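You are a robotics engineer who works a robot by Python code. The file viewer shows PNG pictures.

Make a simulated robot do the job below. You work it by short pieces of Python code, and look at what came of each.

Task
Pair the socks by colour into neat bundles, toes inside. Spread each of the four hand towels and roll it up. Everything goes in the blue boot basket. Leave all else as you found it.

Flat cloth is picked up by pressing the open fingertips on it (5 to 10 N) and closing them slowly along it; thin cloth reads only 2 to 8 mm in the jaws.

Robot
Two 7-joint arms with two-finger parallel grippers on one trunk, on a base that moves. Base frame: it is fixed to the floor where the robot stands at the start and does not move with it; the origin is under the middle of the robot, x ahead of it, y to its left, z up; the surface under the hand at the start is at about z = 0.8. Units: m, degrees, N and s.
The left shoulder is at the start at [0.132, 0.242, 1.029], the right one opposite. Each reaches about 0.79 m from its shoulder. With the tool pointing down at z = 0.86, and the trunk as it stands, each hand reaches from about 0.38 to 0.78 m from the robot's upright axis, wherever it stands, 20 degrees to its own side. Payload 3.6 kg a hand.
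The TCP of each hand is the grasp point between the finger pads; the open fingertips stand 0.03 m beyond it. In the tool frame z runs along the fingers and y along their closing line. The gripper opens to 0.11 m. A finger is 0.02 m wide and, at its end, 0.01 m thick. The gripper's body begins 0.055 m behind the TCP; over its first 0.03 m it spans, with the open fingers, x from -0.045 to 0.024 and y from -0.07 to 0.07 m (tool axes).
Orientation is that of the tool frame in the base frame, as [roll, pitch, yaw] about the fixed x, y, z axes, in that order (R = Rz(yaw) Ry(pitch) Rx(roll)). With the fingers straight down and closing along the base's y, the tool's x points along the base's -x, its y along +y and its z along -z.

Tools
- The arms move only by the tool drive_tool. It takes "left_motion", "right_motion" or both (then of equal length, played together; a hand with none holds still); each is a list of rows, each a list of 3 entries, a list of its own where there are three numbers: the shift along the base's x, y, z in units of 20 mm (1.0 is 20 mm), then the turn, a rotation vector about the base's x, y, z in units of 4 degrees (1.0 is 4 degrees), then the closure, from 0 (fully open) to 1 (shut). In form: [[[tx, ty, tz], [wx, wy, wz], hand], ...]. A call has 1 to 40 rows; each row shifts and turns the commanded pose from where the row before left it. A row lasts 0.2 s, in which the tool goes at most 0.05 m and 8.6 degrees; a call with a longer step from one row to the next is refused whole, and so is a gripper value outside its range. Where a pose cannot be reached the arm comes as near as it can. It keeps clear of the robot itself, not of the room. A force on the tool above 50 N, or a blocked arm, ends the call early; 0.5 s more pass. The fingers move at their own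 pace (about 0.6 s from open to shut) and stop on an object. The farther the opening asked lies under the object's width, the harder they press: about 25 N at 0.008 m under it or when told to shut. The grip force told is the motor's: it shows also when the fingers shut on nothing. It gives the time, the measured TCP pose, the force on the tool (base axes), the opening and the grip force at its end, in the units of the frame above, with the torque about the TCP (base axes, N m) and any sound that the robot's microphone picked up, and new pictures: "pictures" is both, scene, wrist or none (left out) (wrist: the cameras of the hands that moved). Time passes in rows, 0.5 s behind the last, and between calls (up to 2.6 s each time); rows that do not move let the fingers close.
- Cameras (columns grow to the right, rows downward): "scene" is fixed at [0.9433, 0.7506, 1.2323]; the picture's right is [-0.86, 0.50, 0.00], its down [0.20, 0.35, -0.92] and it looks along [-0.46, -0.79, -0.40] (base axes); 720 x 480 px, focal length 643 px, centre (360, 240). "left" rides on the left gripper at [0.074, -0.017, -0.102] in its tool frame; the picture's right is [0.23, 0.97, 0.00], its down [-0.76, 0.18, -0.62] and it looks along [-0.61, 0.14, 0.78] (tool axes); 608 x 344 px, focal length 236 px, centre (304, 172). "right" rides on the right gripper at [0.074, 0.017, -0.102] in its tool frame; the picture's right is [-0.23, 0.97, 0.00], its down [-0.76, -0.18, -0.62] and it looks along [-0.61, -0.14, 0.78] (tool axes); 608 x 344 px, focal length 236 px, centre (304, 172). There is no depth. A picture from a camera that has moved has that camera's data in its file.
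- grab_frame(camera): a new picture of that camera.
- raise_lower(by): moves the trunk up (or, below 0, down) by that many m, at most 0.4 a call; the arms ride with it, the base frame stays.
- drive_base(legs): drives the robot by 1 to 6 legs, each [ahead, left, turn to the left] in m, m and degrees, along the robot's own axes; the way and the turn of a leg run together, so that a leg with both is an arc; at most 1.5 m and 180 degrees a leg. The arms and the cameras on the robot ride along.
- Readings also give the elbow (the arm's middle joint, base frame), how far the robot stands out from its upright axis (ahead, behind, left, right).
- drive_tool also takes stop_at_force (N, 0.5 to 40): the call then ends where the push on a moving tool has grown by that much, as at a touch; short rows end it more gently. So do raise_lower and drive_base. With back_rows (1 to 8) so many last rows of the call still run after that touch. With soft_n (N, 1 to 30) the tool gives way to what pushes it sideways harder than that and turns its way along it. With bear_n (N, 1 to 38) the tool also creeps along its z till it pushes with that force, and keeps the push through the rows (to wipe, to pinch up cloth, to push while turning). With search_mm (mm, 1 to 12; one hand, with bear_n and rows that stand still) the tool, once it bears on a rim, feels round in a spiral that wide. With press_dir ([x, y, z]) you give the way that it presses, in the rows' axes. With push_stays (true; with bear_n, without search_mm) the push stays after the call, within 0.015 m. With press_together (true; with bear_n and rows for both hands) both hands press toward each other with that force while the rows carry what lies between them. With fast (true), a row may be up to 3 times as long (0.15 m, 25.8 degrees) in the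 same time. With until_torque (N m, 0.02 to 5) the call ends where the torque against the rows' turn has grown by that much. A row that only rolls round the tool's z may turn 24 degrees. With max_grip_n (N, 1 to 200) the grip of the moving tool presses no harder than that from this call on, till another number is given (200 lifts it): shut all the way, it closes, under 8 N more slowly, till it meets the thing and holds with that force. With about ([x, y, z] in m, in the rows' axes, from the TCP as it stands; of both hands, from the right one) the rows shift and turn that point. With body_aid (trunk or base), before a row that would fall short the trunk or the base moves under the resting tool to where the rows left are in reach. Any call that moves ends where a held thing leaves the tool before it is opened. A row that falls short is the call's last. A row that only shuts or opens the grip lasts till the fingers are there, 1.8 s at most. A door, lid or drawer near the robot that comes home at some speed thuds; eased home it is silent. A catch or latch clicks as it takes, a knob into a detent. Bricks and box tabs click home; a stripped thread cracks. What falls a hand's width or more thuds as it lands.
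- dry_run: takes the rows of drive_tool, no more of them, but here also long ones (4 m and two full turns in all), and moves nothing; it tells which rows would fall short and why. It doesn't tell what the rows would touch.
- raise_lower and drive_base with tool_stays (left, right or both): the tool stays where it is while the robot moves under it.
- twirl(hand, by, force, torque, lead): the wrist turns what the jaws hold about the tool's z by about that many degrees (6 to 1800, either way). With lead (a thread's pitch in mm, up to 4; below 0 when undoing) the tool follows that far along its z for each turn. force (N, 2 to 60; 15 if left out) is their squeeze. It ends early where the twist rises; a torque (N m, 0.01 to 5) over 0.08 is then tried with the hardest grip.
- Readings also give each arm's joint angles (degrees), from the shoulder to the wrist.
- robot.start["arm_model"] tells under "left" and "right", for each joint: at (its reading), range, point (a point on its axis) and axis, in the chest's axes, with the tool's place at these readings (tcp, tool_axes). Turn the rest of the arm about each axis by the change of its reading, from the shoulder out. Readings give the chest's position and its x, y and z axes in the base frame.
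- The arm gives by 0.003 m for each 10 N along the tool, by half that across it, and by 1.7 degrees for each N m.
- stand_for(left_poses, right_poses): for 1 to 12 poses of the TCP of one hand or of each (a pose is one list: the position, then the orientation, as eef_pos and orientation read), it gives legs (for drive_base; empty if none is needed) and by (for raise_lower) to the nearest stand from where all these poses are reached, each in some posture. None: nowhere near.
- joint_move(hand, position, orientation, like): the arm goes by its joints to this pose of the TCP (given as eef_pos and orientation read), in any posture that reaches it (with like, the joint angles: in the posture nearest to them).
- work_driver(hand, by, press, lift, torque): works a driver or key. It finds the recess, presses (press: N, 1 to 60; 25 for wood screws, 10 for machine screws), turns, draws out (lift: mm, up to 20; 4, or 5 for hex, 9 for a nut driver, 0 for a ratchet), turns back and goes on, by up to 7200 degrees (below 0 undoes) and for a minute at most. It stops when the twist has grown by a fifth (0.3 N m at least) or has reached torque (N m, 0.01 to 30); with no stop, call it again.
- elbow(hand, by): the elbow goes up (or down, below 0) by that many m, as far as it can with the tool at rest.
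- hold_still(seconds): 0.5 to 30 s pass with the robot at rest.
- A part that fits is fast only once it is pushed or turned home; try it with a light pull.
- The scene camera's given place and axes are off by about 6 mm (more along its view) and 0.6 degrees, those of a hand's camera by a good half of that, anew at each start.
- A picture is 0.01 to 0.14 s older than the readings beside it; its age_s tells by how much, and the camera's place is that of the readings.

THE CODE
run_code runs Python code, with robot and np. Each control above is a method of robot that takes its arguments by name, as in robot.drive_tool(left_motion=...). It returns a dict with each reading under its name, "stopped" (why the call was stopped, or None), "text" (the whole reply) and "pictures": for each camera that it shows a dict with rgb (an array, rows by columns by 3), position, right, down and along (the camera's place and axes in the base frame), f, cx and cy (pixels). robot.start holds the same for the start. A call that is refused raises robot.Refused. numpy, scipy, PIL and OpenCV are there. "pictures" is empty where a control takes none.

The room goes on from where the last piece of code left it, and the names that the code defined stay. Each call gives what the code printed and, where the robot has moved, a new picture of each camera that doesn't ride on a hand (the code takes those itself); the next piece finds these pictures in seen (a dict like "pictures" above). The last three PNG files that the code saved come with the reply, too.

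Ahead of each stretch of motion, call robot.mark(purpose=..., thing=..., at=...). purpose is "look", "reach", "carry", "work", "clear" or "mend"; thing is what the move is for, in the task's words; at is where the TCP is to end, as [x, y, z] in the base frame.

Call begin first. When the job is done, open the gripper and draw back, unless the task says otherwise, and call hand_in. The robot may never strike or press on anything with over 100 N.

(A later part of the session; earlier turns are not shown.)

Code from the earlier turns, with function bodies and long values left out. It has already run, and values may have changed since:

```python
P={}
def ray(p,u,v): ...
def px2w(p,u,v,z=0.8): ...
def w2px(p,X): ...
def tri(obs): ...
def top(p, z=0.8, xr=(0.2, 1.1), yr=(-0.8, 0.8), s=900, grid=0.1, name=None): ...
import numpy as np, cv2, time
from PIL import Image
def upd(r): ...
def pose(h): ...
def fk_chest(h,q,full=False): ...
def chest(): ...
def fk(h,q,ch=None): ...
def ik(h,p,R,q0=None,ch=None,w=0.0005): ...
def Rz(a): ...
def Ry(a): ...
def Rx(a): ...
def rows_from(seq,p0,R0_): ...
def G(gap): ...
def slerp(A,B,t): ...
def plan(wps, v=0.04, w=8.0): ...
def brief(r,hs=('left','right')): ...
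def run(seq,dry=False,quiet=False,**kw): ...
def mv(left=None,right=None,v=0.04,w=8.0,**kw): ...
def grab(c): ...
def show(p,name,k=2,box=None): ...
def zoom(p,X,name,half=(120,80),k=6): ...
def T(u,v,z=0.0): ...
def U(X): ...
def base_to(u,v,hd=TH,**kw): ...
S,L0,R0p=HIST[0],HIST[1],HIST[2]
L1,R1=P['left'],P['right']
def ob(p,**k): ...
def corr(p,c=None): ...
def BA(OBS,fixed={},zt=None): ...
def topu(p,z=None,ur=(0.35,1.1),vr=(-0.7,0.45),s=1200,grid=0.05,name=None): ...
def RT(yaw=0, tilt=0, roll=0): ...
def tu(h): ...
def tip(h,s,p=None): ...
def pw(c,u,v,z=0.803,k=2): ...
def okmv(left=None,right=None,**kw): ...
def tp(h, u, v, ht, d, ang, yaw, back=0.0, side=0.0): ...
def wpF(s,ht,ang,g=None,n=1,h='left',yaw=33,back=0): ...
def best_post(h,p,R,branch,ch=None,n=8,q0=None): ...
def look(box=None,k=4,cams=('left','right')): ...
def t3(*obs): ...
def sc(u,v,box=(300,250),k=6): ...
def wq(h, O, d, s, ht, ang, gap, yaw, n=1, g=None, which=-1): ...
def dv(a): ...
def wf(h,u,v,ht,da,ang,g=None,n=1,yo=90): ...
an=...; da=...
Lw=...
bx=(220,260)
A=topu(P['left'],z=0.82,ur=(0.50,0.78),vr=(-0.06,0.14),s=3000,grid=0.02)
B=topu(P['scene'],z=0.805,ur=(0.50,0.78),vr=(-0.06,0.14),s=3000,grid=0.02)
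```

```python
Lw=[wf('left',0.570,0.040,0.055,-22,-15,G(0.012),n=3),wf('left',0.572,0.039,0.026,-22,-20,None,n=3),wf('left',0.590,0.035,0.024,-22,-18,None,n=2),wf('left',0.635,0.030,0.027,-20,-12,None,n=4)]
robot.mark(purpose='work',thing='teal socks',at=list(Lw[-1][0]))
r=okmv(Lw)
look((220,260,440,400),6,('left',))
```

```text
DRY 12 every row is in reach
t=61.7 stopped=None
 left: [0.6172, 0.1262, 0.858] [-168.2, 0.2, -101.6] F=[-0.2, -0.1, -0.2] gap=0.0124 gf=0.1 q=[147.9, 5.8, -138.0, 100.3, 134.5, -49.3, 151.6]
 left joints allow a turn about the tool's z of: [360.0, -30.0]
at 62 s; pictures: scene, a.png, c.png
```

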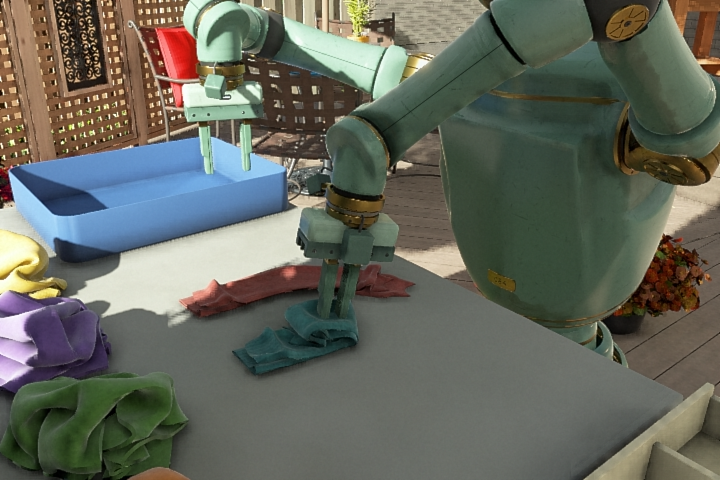

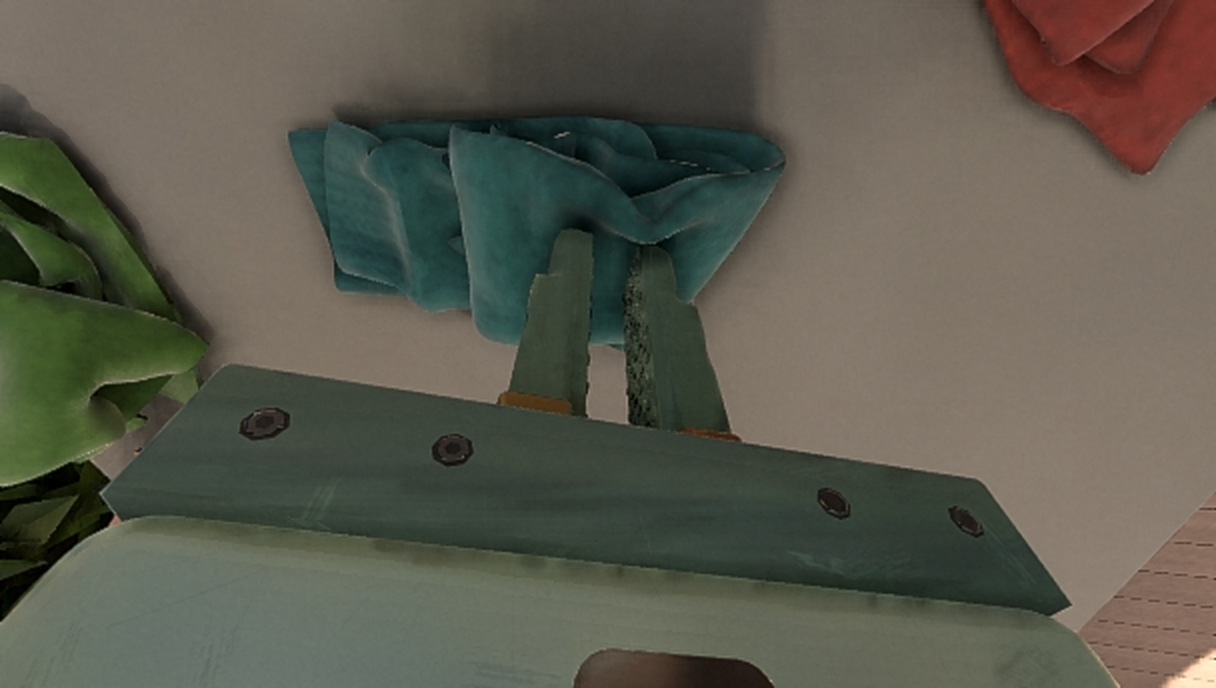

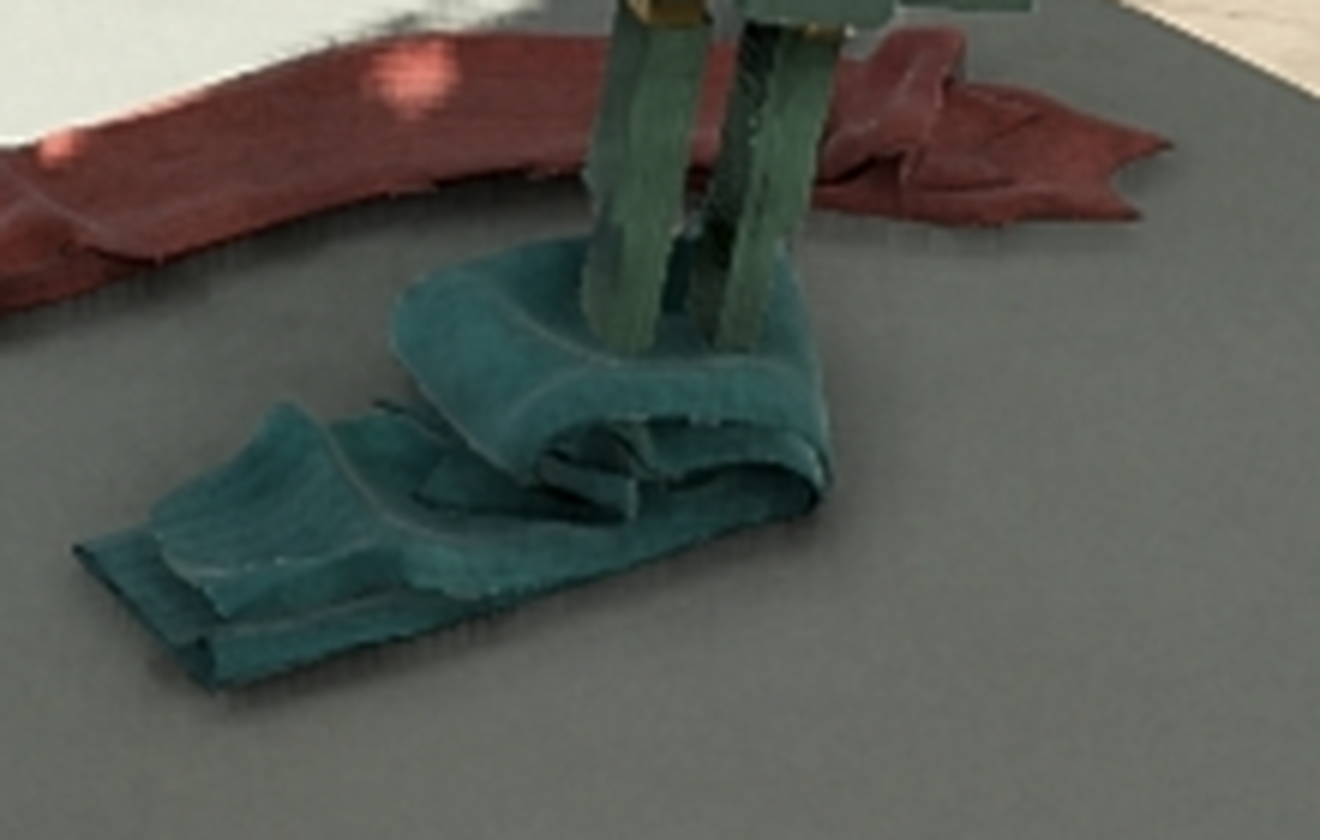

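```python
Lw=[wf('left',0.67,0.028,0.030,-20,-8,None,n=3),wf('left',0.705,0.028,0.030,-20,-3,None,n=3)]
r=okmv(Lw)
look((200,260,420,400),6,('left',))
```

```text
DRY 6 every row is in reach
t=63.4 stopped=None
 left: [0.6912, 0.1327, 0.8599] [-177.0, -0.2, -101.1] F=[-0.1, 0.0, -0.2] gap=0.0124 gf=0.0 q=[129.0, 6.0, -122.3, 69.0, 143.4, -82.0, 146.5]
 left joints allow a turn about the tool's z of: [360.0, -40.0]
at 64 s; pictures: scene, a.png, c.png
```

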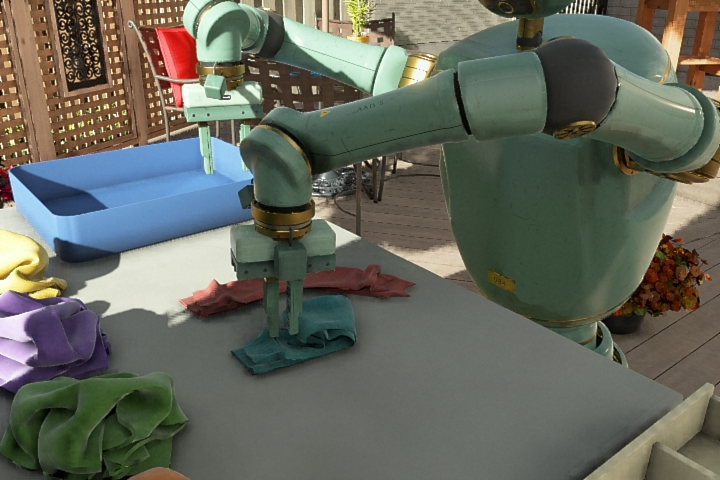

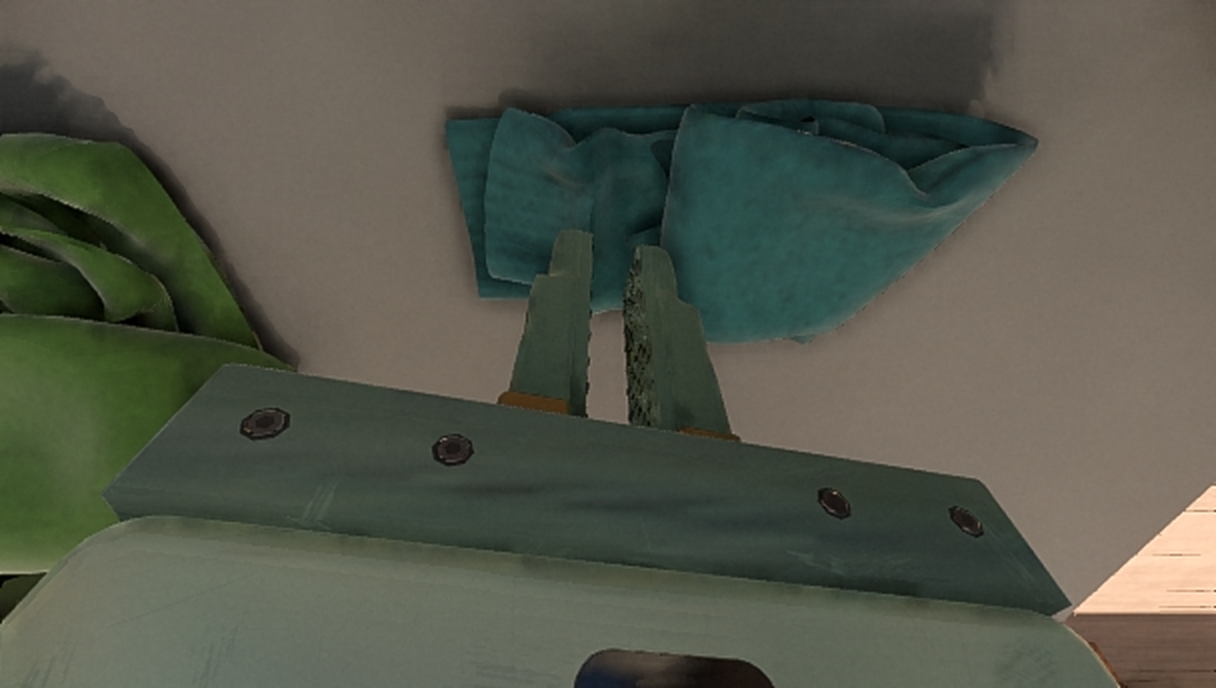

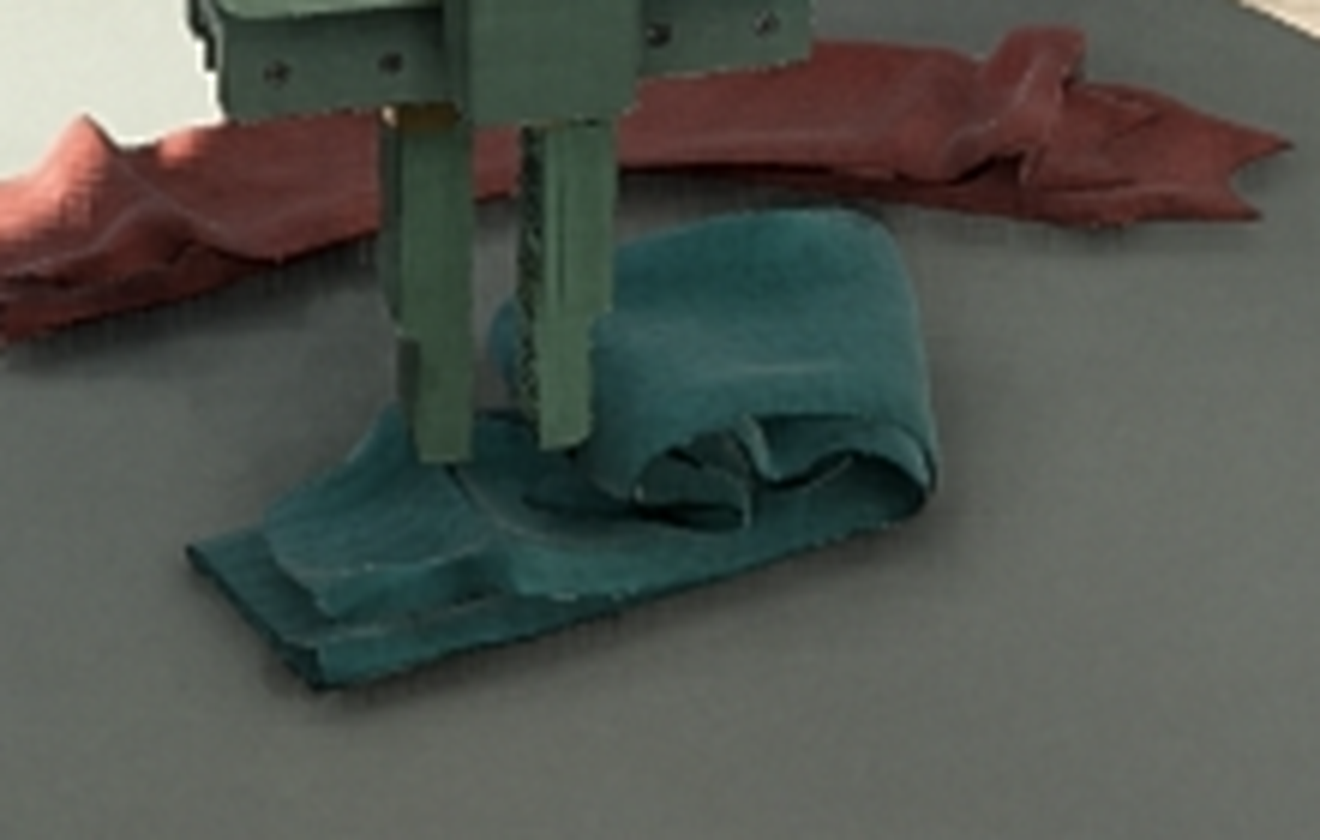

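```python
d2=dv(-18); O2=np.array([0.635,0.028])
Lw=[wf('left',0.69,0.028,0.06,-20,-3,G(0.03),n=2),wq('left',O2,d2,-0.068,0.058,-6,0.07,72,3),wq('left',O2,d2,-0.066,0.005,-9,0.068,72,4),
    wq('left',O2,d2,0.0,0.012,-6,0.04,72,3,which=1),wq('left',O2,d2,0.0,0.012,-2,0.014,72,3,which=1),wq('left',O2,d2,0.0,0.014,0,0.009,72,2,g=1.0,which=1)]
r=okmv(Lw)
look((200,260,420,400),6,('left',))
```

```text
DRY 17 every row is in reach
t=67.2 stopped=None
 left: [0.6188, 0.1231, 0.846] [179.9, -0.1, -99.7] F=[-0.2, 0.2, 0.5] gap=0.0078 gf=2.2 q=[133.7, 10.0, -123.9, 88.6, 140.1, -76.0, 157.7]
 left joints allow a turn about the tool's z of: [360.0, -30.0]
at 67 s; pictures: scene, a.png, c.png
```

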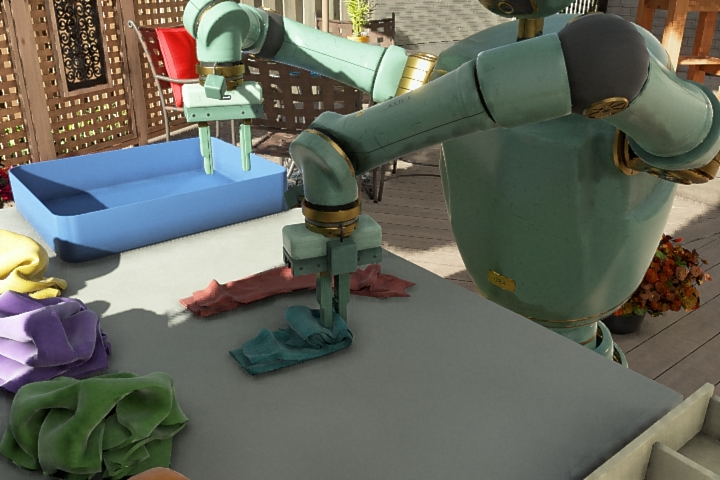

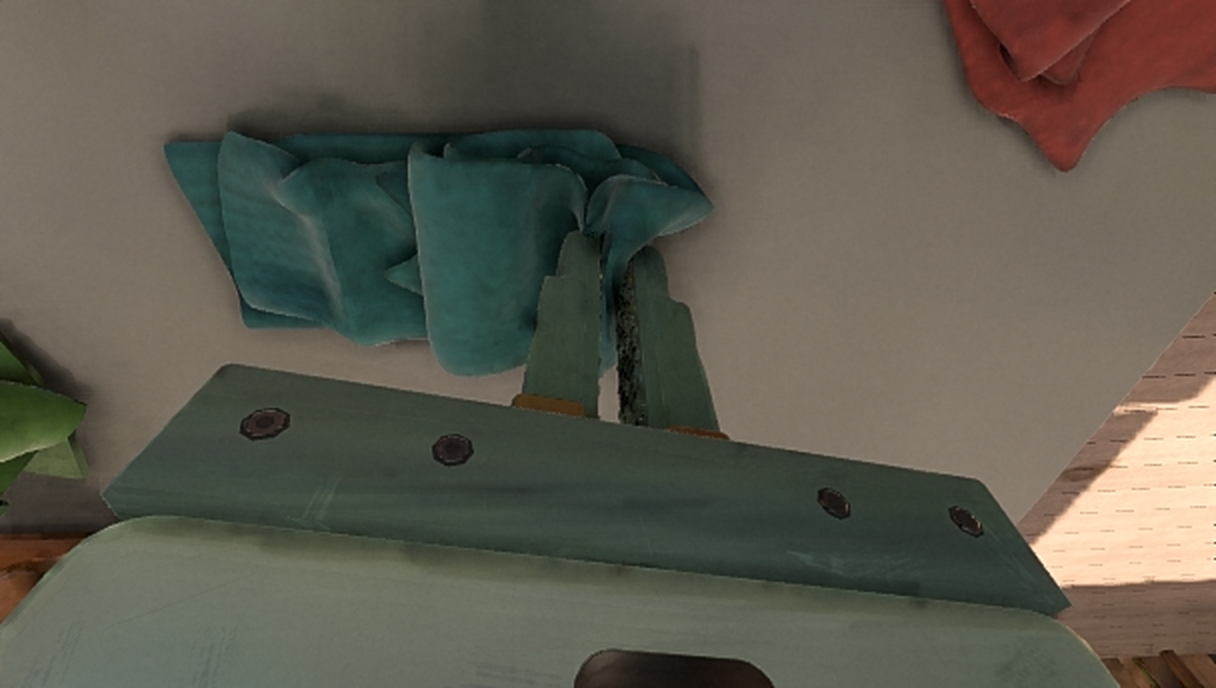

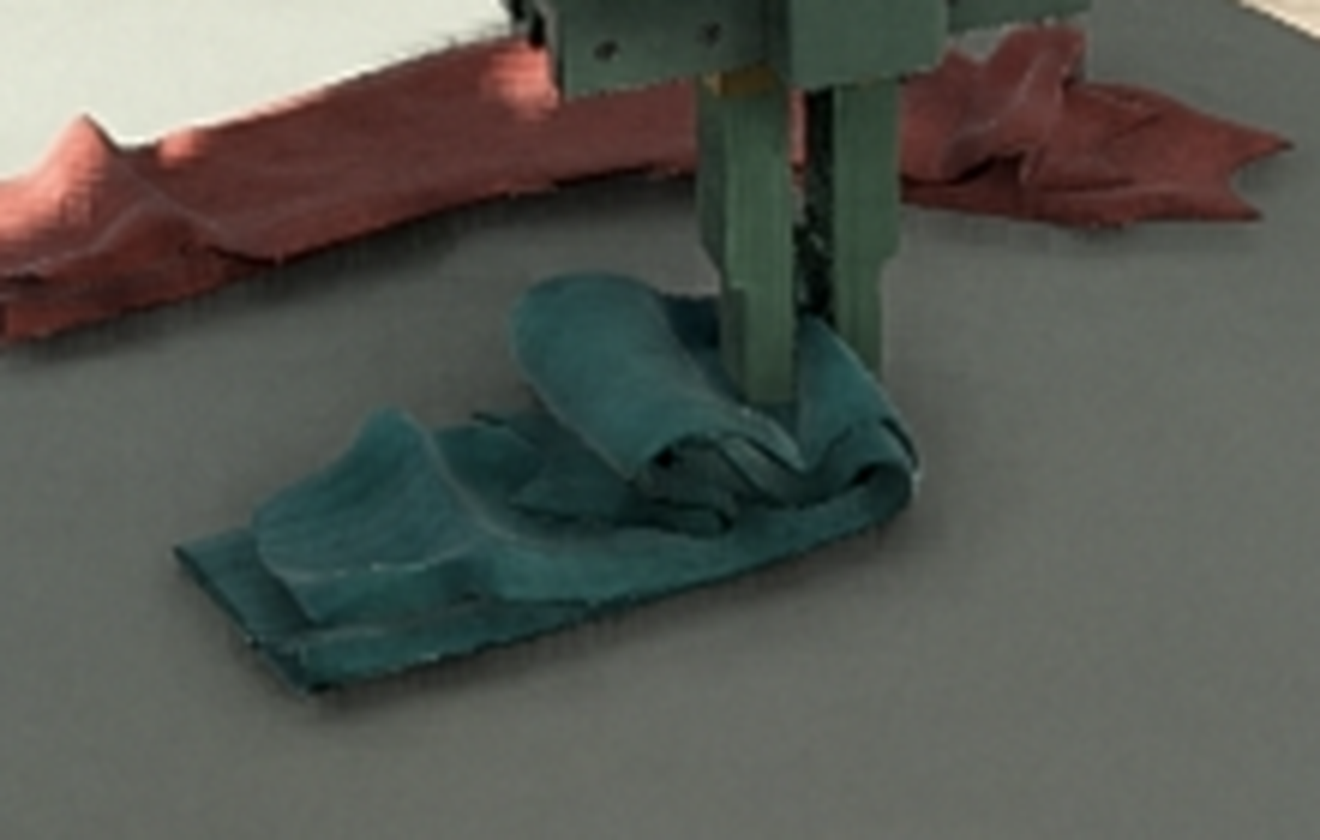

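```python
Lw=[wf('left',0.588,0.030,0.026,-18,0,n=3),wf('left',0.594,0.030,0.052,-18,6,n=2),wf('left',0.622,0.029,0.066,-18,12,n=2),wf('left',0.660,0.028,0.056,-18,17,n=2),wf('left',0.682,0.028,0.036,-18,20,n=2),wf('left',0.686,0.028,0.024,-18,20,n=1)]
robot.mark(purpose='work',thing='teal socks',at=list(Lw[-1][0]))
r=okmv(Lw)
look((200,260,420,400),6,('left',))
```

```text
DRY 12 every row is in reach
t=70.3 stopped=None
 left: [0.6842, 0.1286, 0.8538] [160.1, 0.3, -99.3] F=[-0.3, 0.0, 0.9] gap=0.0053 gf=25.2 q=[112.5, -8.8, -104.6, 28.4, 160.7, -133.2, 158.5]
 left joints allow a turn about the tool's z of: [350.0, -10.0]
at 70 s; pictures: scene, a.png, c.png
```

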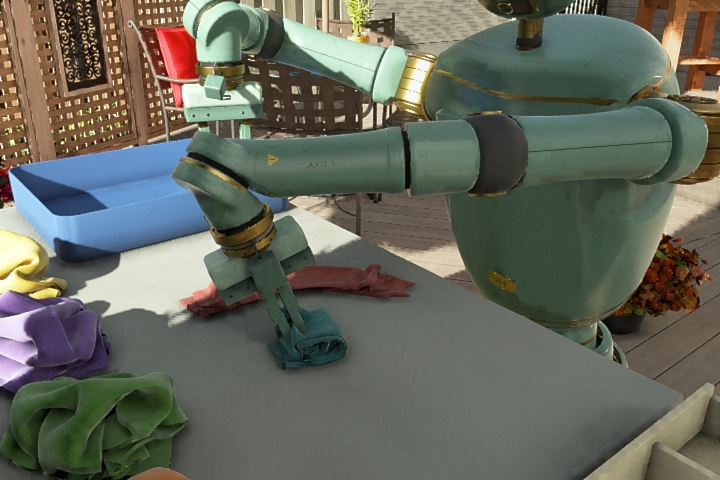

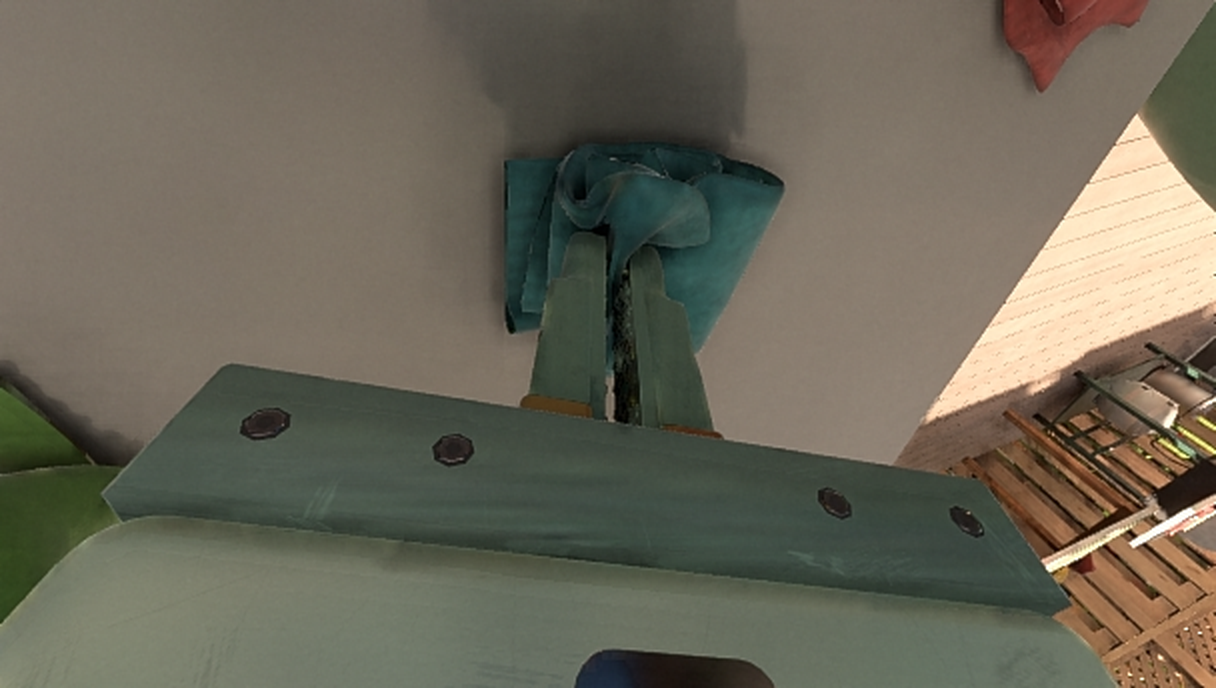

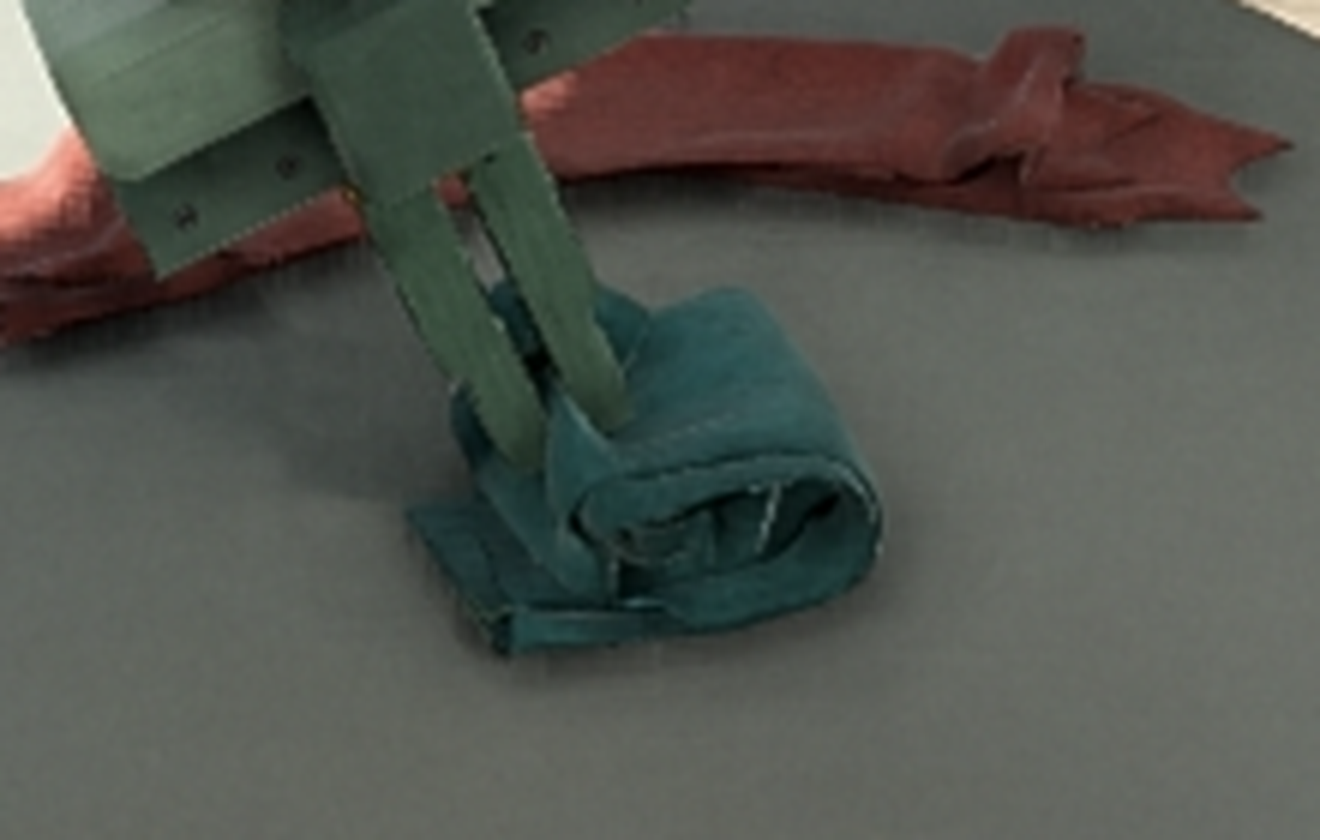

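```python
robot.mark(purpose='clear',thing='teal socks',at=list(T(0.66,0.035,0.92)))
Lw=[wf('left',0.698,0.024,0.026,-18,16,G(0.026),n=3),wf('left',0.70,0.025,0.062,-18,10,G(0.035),n=2),wf('left',0.66,0.035,0.09,-22,0,G(0.05),n=2)]
r=okmv(Lw)
look((200,260,420,400),6,('left',))
```

```text
DRY 7 every row is in reach
t=72.1 stopped=None
 left: [0.6471, 0.1332, 0.9203] [-179.9, 0.0, -103.5] F=[0.3, -0.2, 0.0] gap=0.0502 gf=0.2 q=[124.0, 14.7, -98.1, 78.9, 140.0, -108.0, 165.8]
 left joints allow a turn about the tool's z of: [360.0, -30.0]
at 72 s; pictures: scene, a.png, c.png
```

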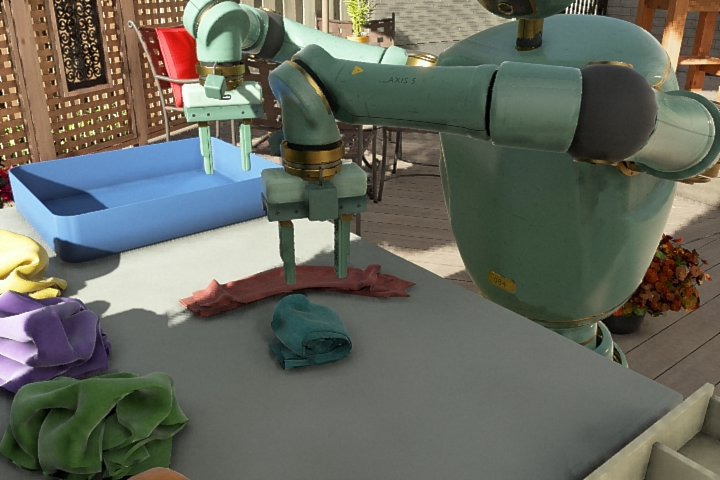

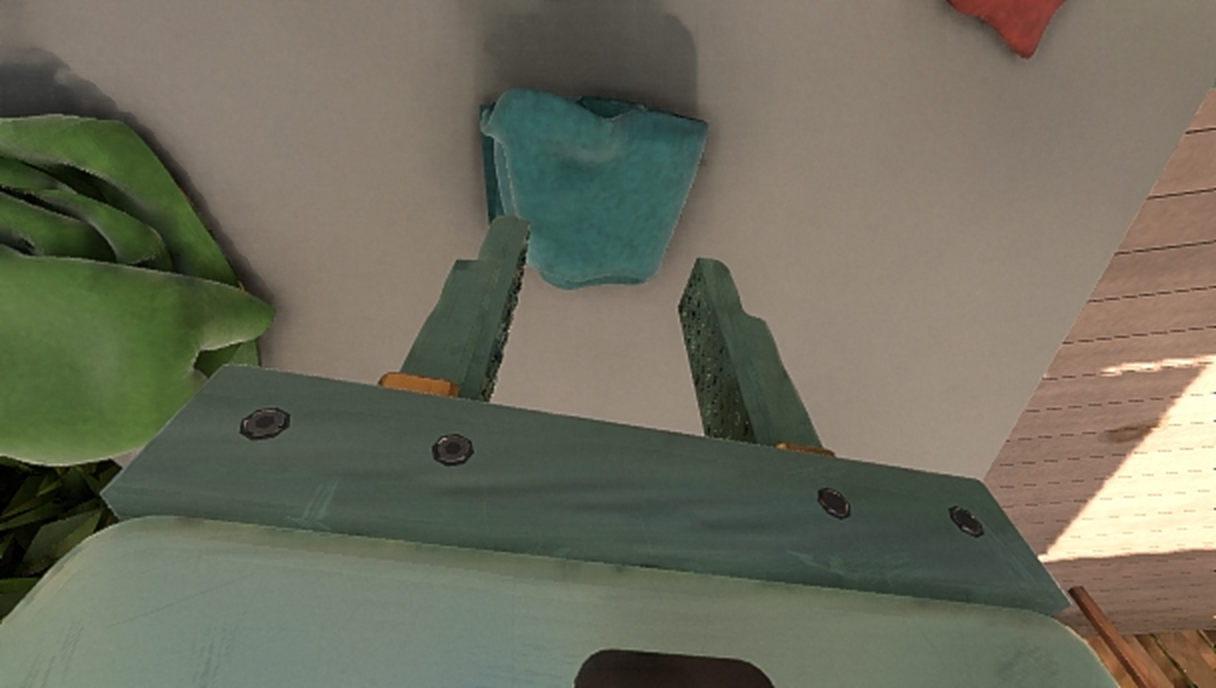

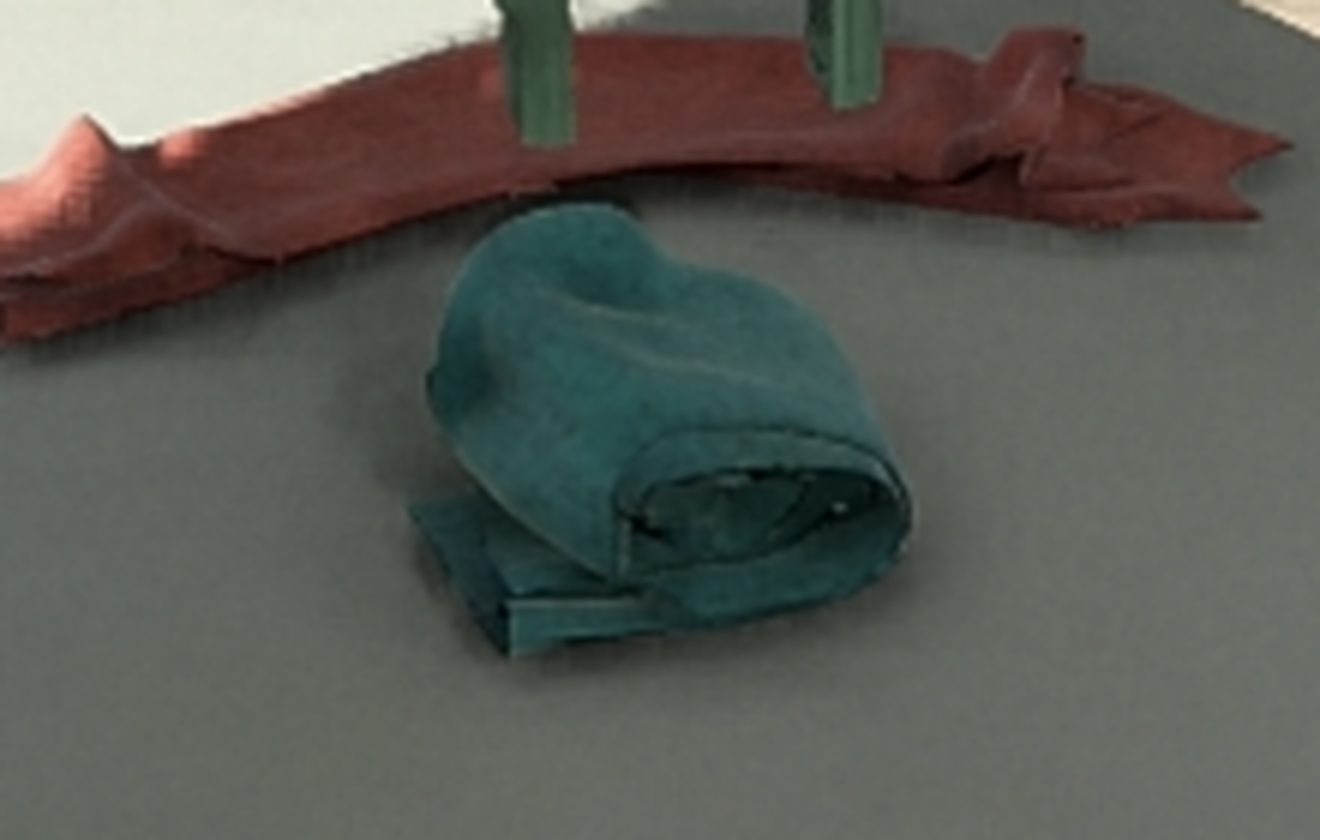

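```python
ims=[topu(p,z=0.872,ur=(0.36,0.92),vr=(-0.75,-0.32),s=1300,grid=0.05) for p in (S,R0p,R1)]
Image.fromarray(np.hstack(ims)).save('a.png')
A=topu(P['left'],z=0.82,ur=(0.56,0.76),vr=(-0.06,0.12),s=3000,grid=0.02); B=topu(P['scene'],z=0.805,ur=(0.56,0.76),vr=(-0.06,0.12),s=3000,grid=0.02)
Image.fromarray(np.hstack([A,B])).save('b.png')
```

```text
at 72 s; pictures: a.png, b.png
```

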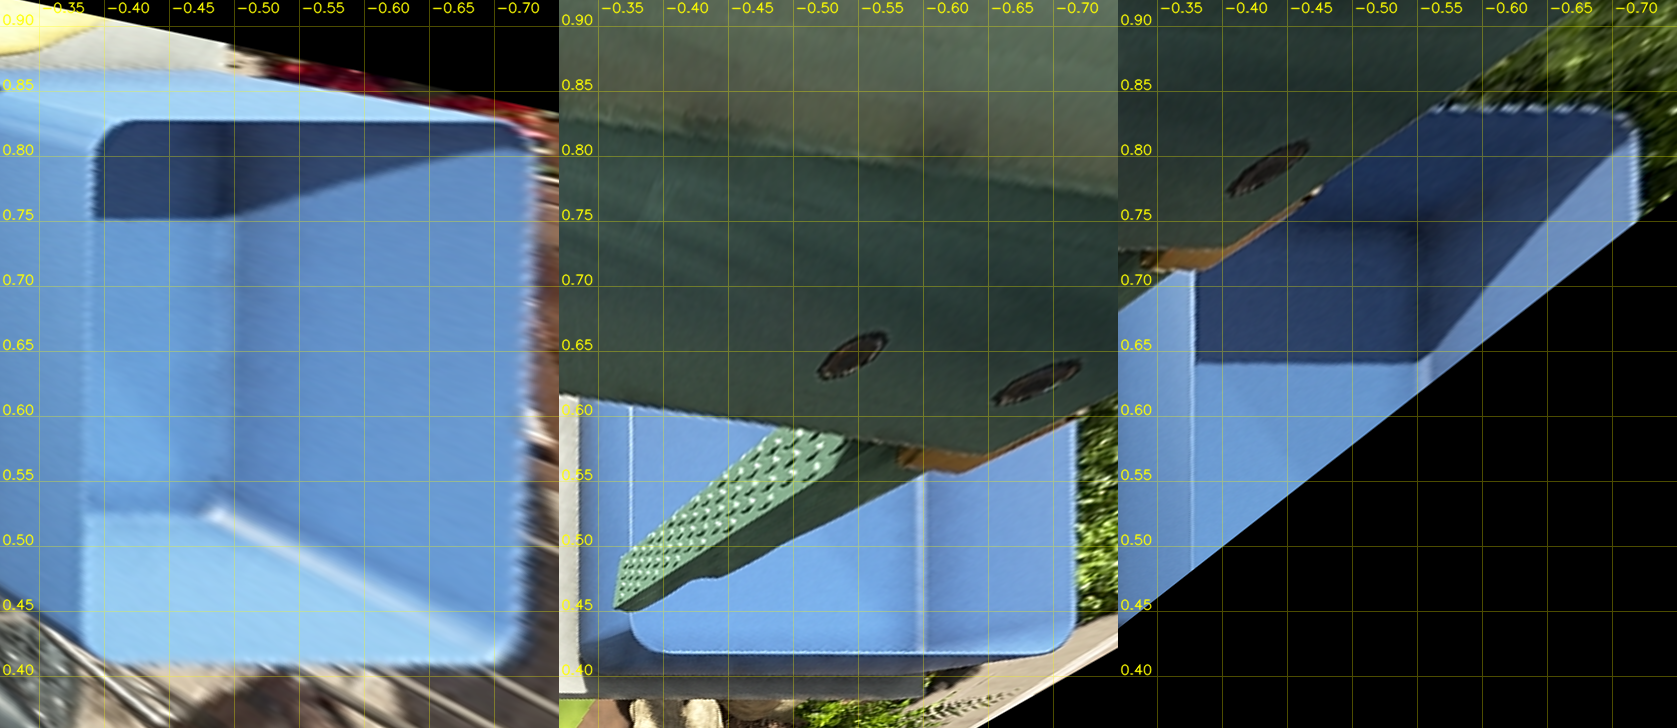

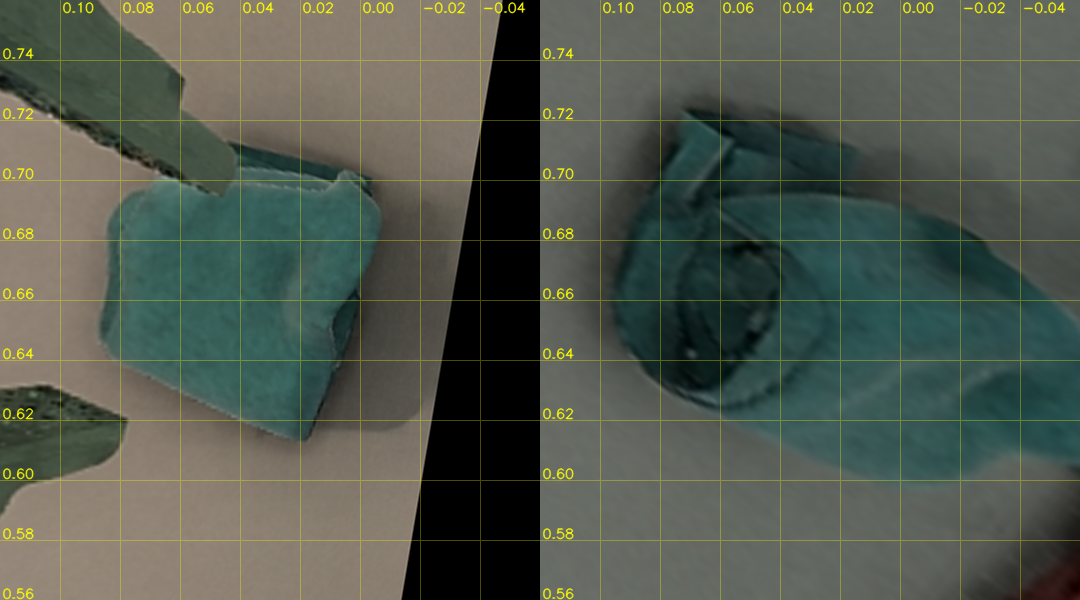

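```python
robot.mark(purpose='reach',thing='teal sock bundle',at=list(T(0.671,0.046,0.838)))
Lw=[(T(0.58,0.16,0.97),RT(45),None,4),(T(0.52,0.27,0.99),RT(20),None,4),(None,None,None,3)]
Rw=[(T(0.63,-0.16,0.97),RT(-108),G(0.08),4),(T(0.668,0.02,0.94),RT(-107),G(0.108),5),(T(0.671,0.046,0.895),RT(-107),None,2)]
r=okmv(Lw,Rw)
look((200,260,420,400),6,('right',))
```

```text
DRY 12 every row is in reach
t=75.0 stopped=None
 left: [0.4739, 0.3457, 0.9901] [-179.8, -0.1, -151.3] F=[0.0, 0.0, -0.2] gap=0.0502 gf=0.0 q=[134.9, 63.5, -90.2, 119.8, 159.9, -130.9, 127.0]
 right: [0.657, 0.1459, 0.8948] [-179.6, -0.1, 81.4] F=[-0.2, -0.2, 0.3] gap=0.1077 gf=0.1 q=[119.0, -6.4, -96.3, 55.1, -112.0, 109.3, -47.5]
 left joints allow a turn about the tool's z of: [300.0, -70.0] | right joints allow a turn about the tool's z of: [230.0, -120.0]
at 75 s; pictures: scene, a.png, c.png
```

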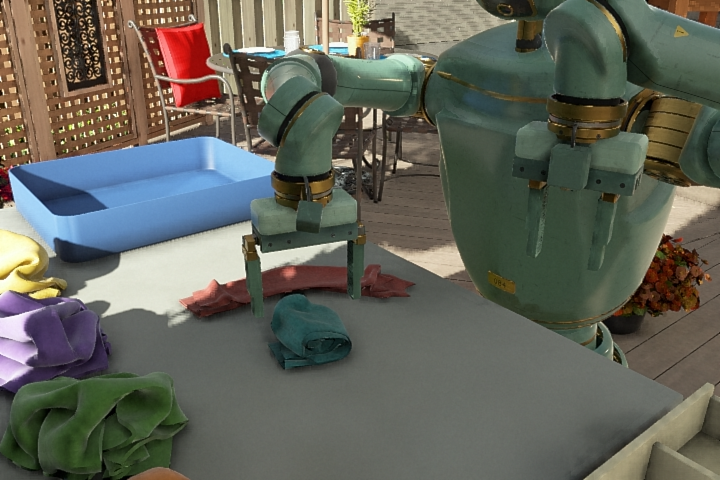

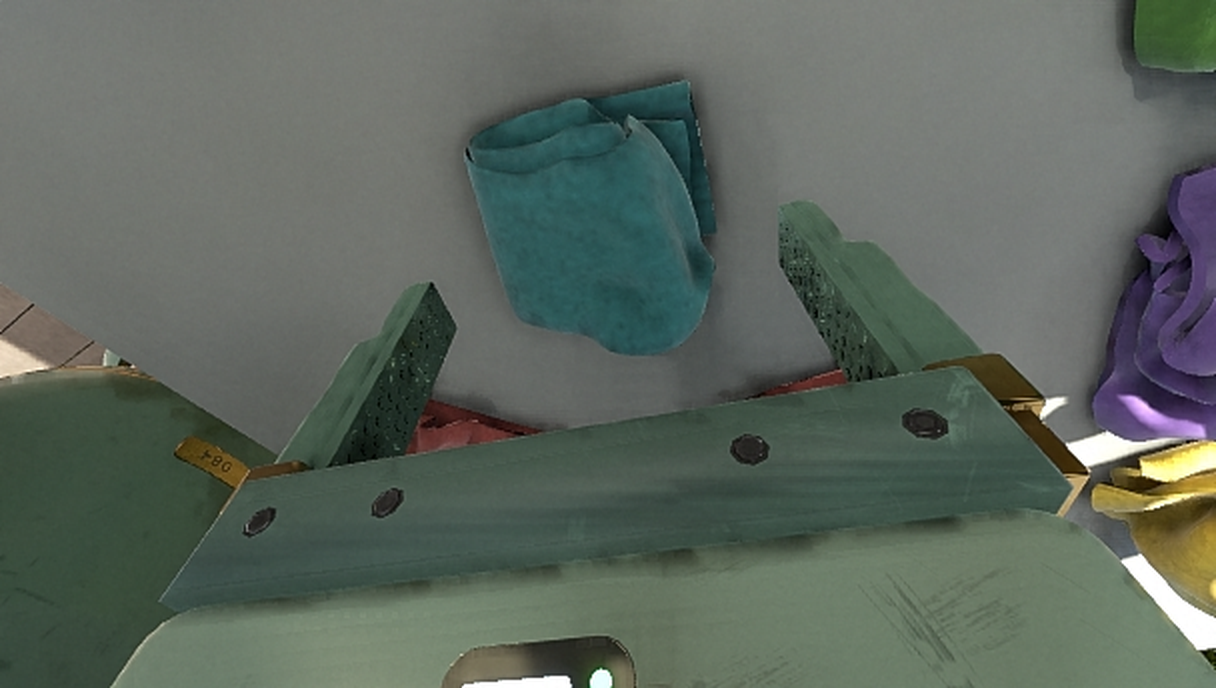

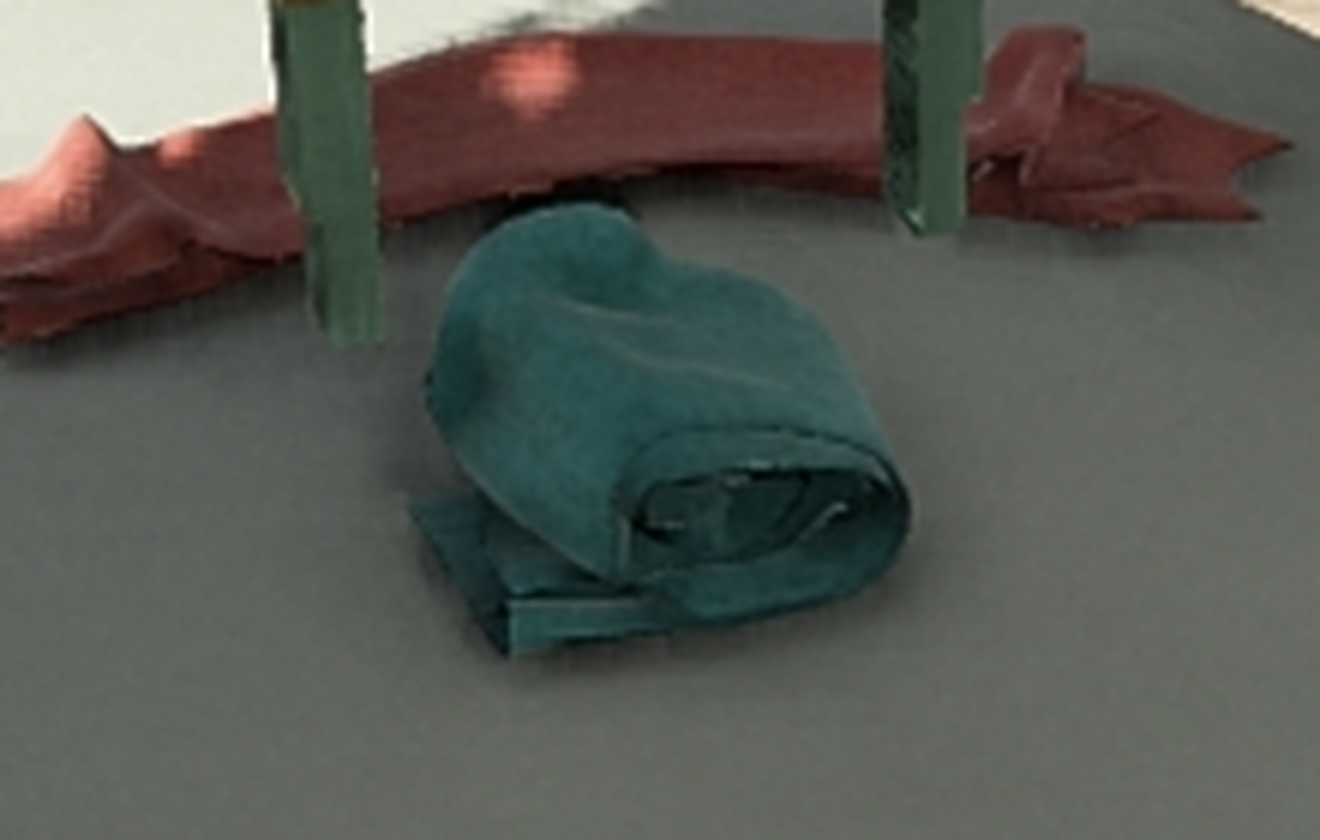

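```python
cf=(pw('right',689,81,0.806)+pw('right',716,233,0.806))/2; rf=(pw('right',466,153,0.825)+pw('right',518,318,0.83))/2; print(cf,rf)
d3=dv(-17); cen=np.array([0.671,0.046,0])+d3*(((cf+rf)/2-[0.671,0.046,0])@d3); print(cen)
Rw=[(T(cen[0],cen[1],0.838),None,None,3),(T(*(cen+d3*0.012+[0,0,0.838])),None,G(0.042),6)]
r=mv(right=Rw)
robot.mark(purpose='carry',thing='teal sock bundle',at=list(T(0.468,-0.435,0.845)))
r=mv(right=[(T(*(cen+d3*0.012+[-0.005,-0.01,0.90])),None,None,4)])
look((200,230,420,390),6,('right',))
```

```text
[0.71138448 0.03993073 0.806     ] [0.63110044 0.06040469 0.8275    ]
[0.67005646 0.04628847 0.        ]
t=77.0 stopped=None
 right: [0.6675, 0.1443, 0.8379] [-179.7, -0.3, 81.4] F=[-0.4, 0.2, 0.5] gap=0.042 gf=0.5 q=[112.8, -6.6, -98.0, 53.5, -113.5, 103.3, -46.0]
 right joints allow a turn about the tool's z of: [230.0, -120.0]
t=78.2 stopped=None
 right: [0.6638, 0.1336, 0.9006] [-179.9, -0.3, 81.4] F=[-0.1, 0.2, 0.2] gap=0.0418 gf=0.5 q=[120.0, -4.2, -97.0, 56.6, -111.0, 108.9, -48.1]
 right joints allow a turn about the tool's z of: [240.0, -120.0]
at 78 s; pictures: scene, a.png, c.png
```

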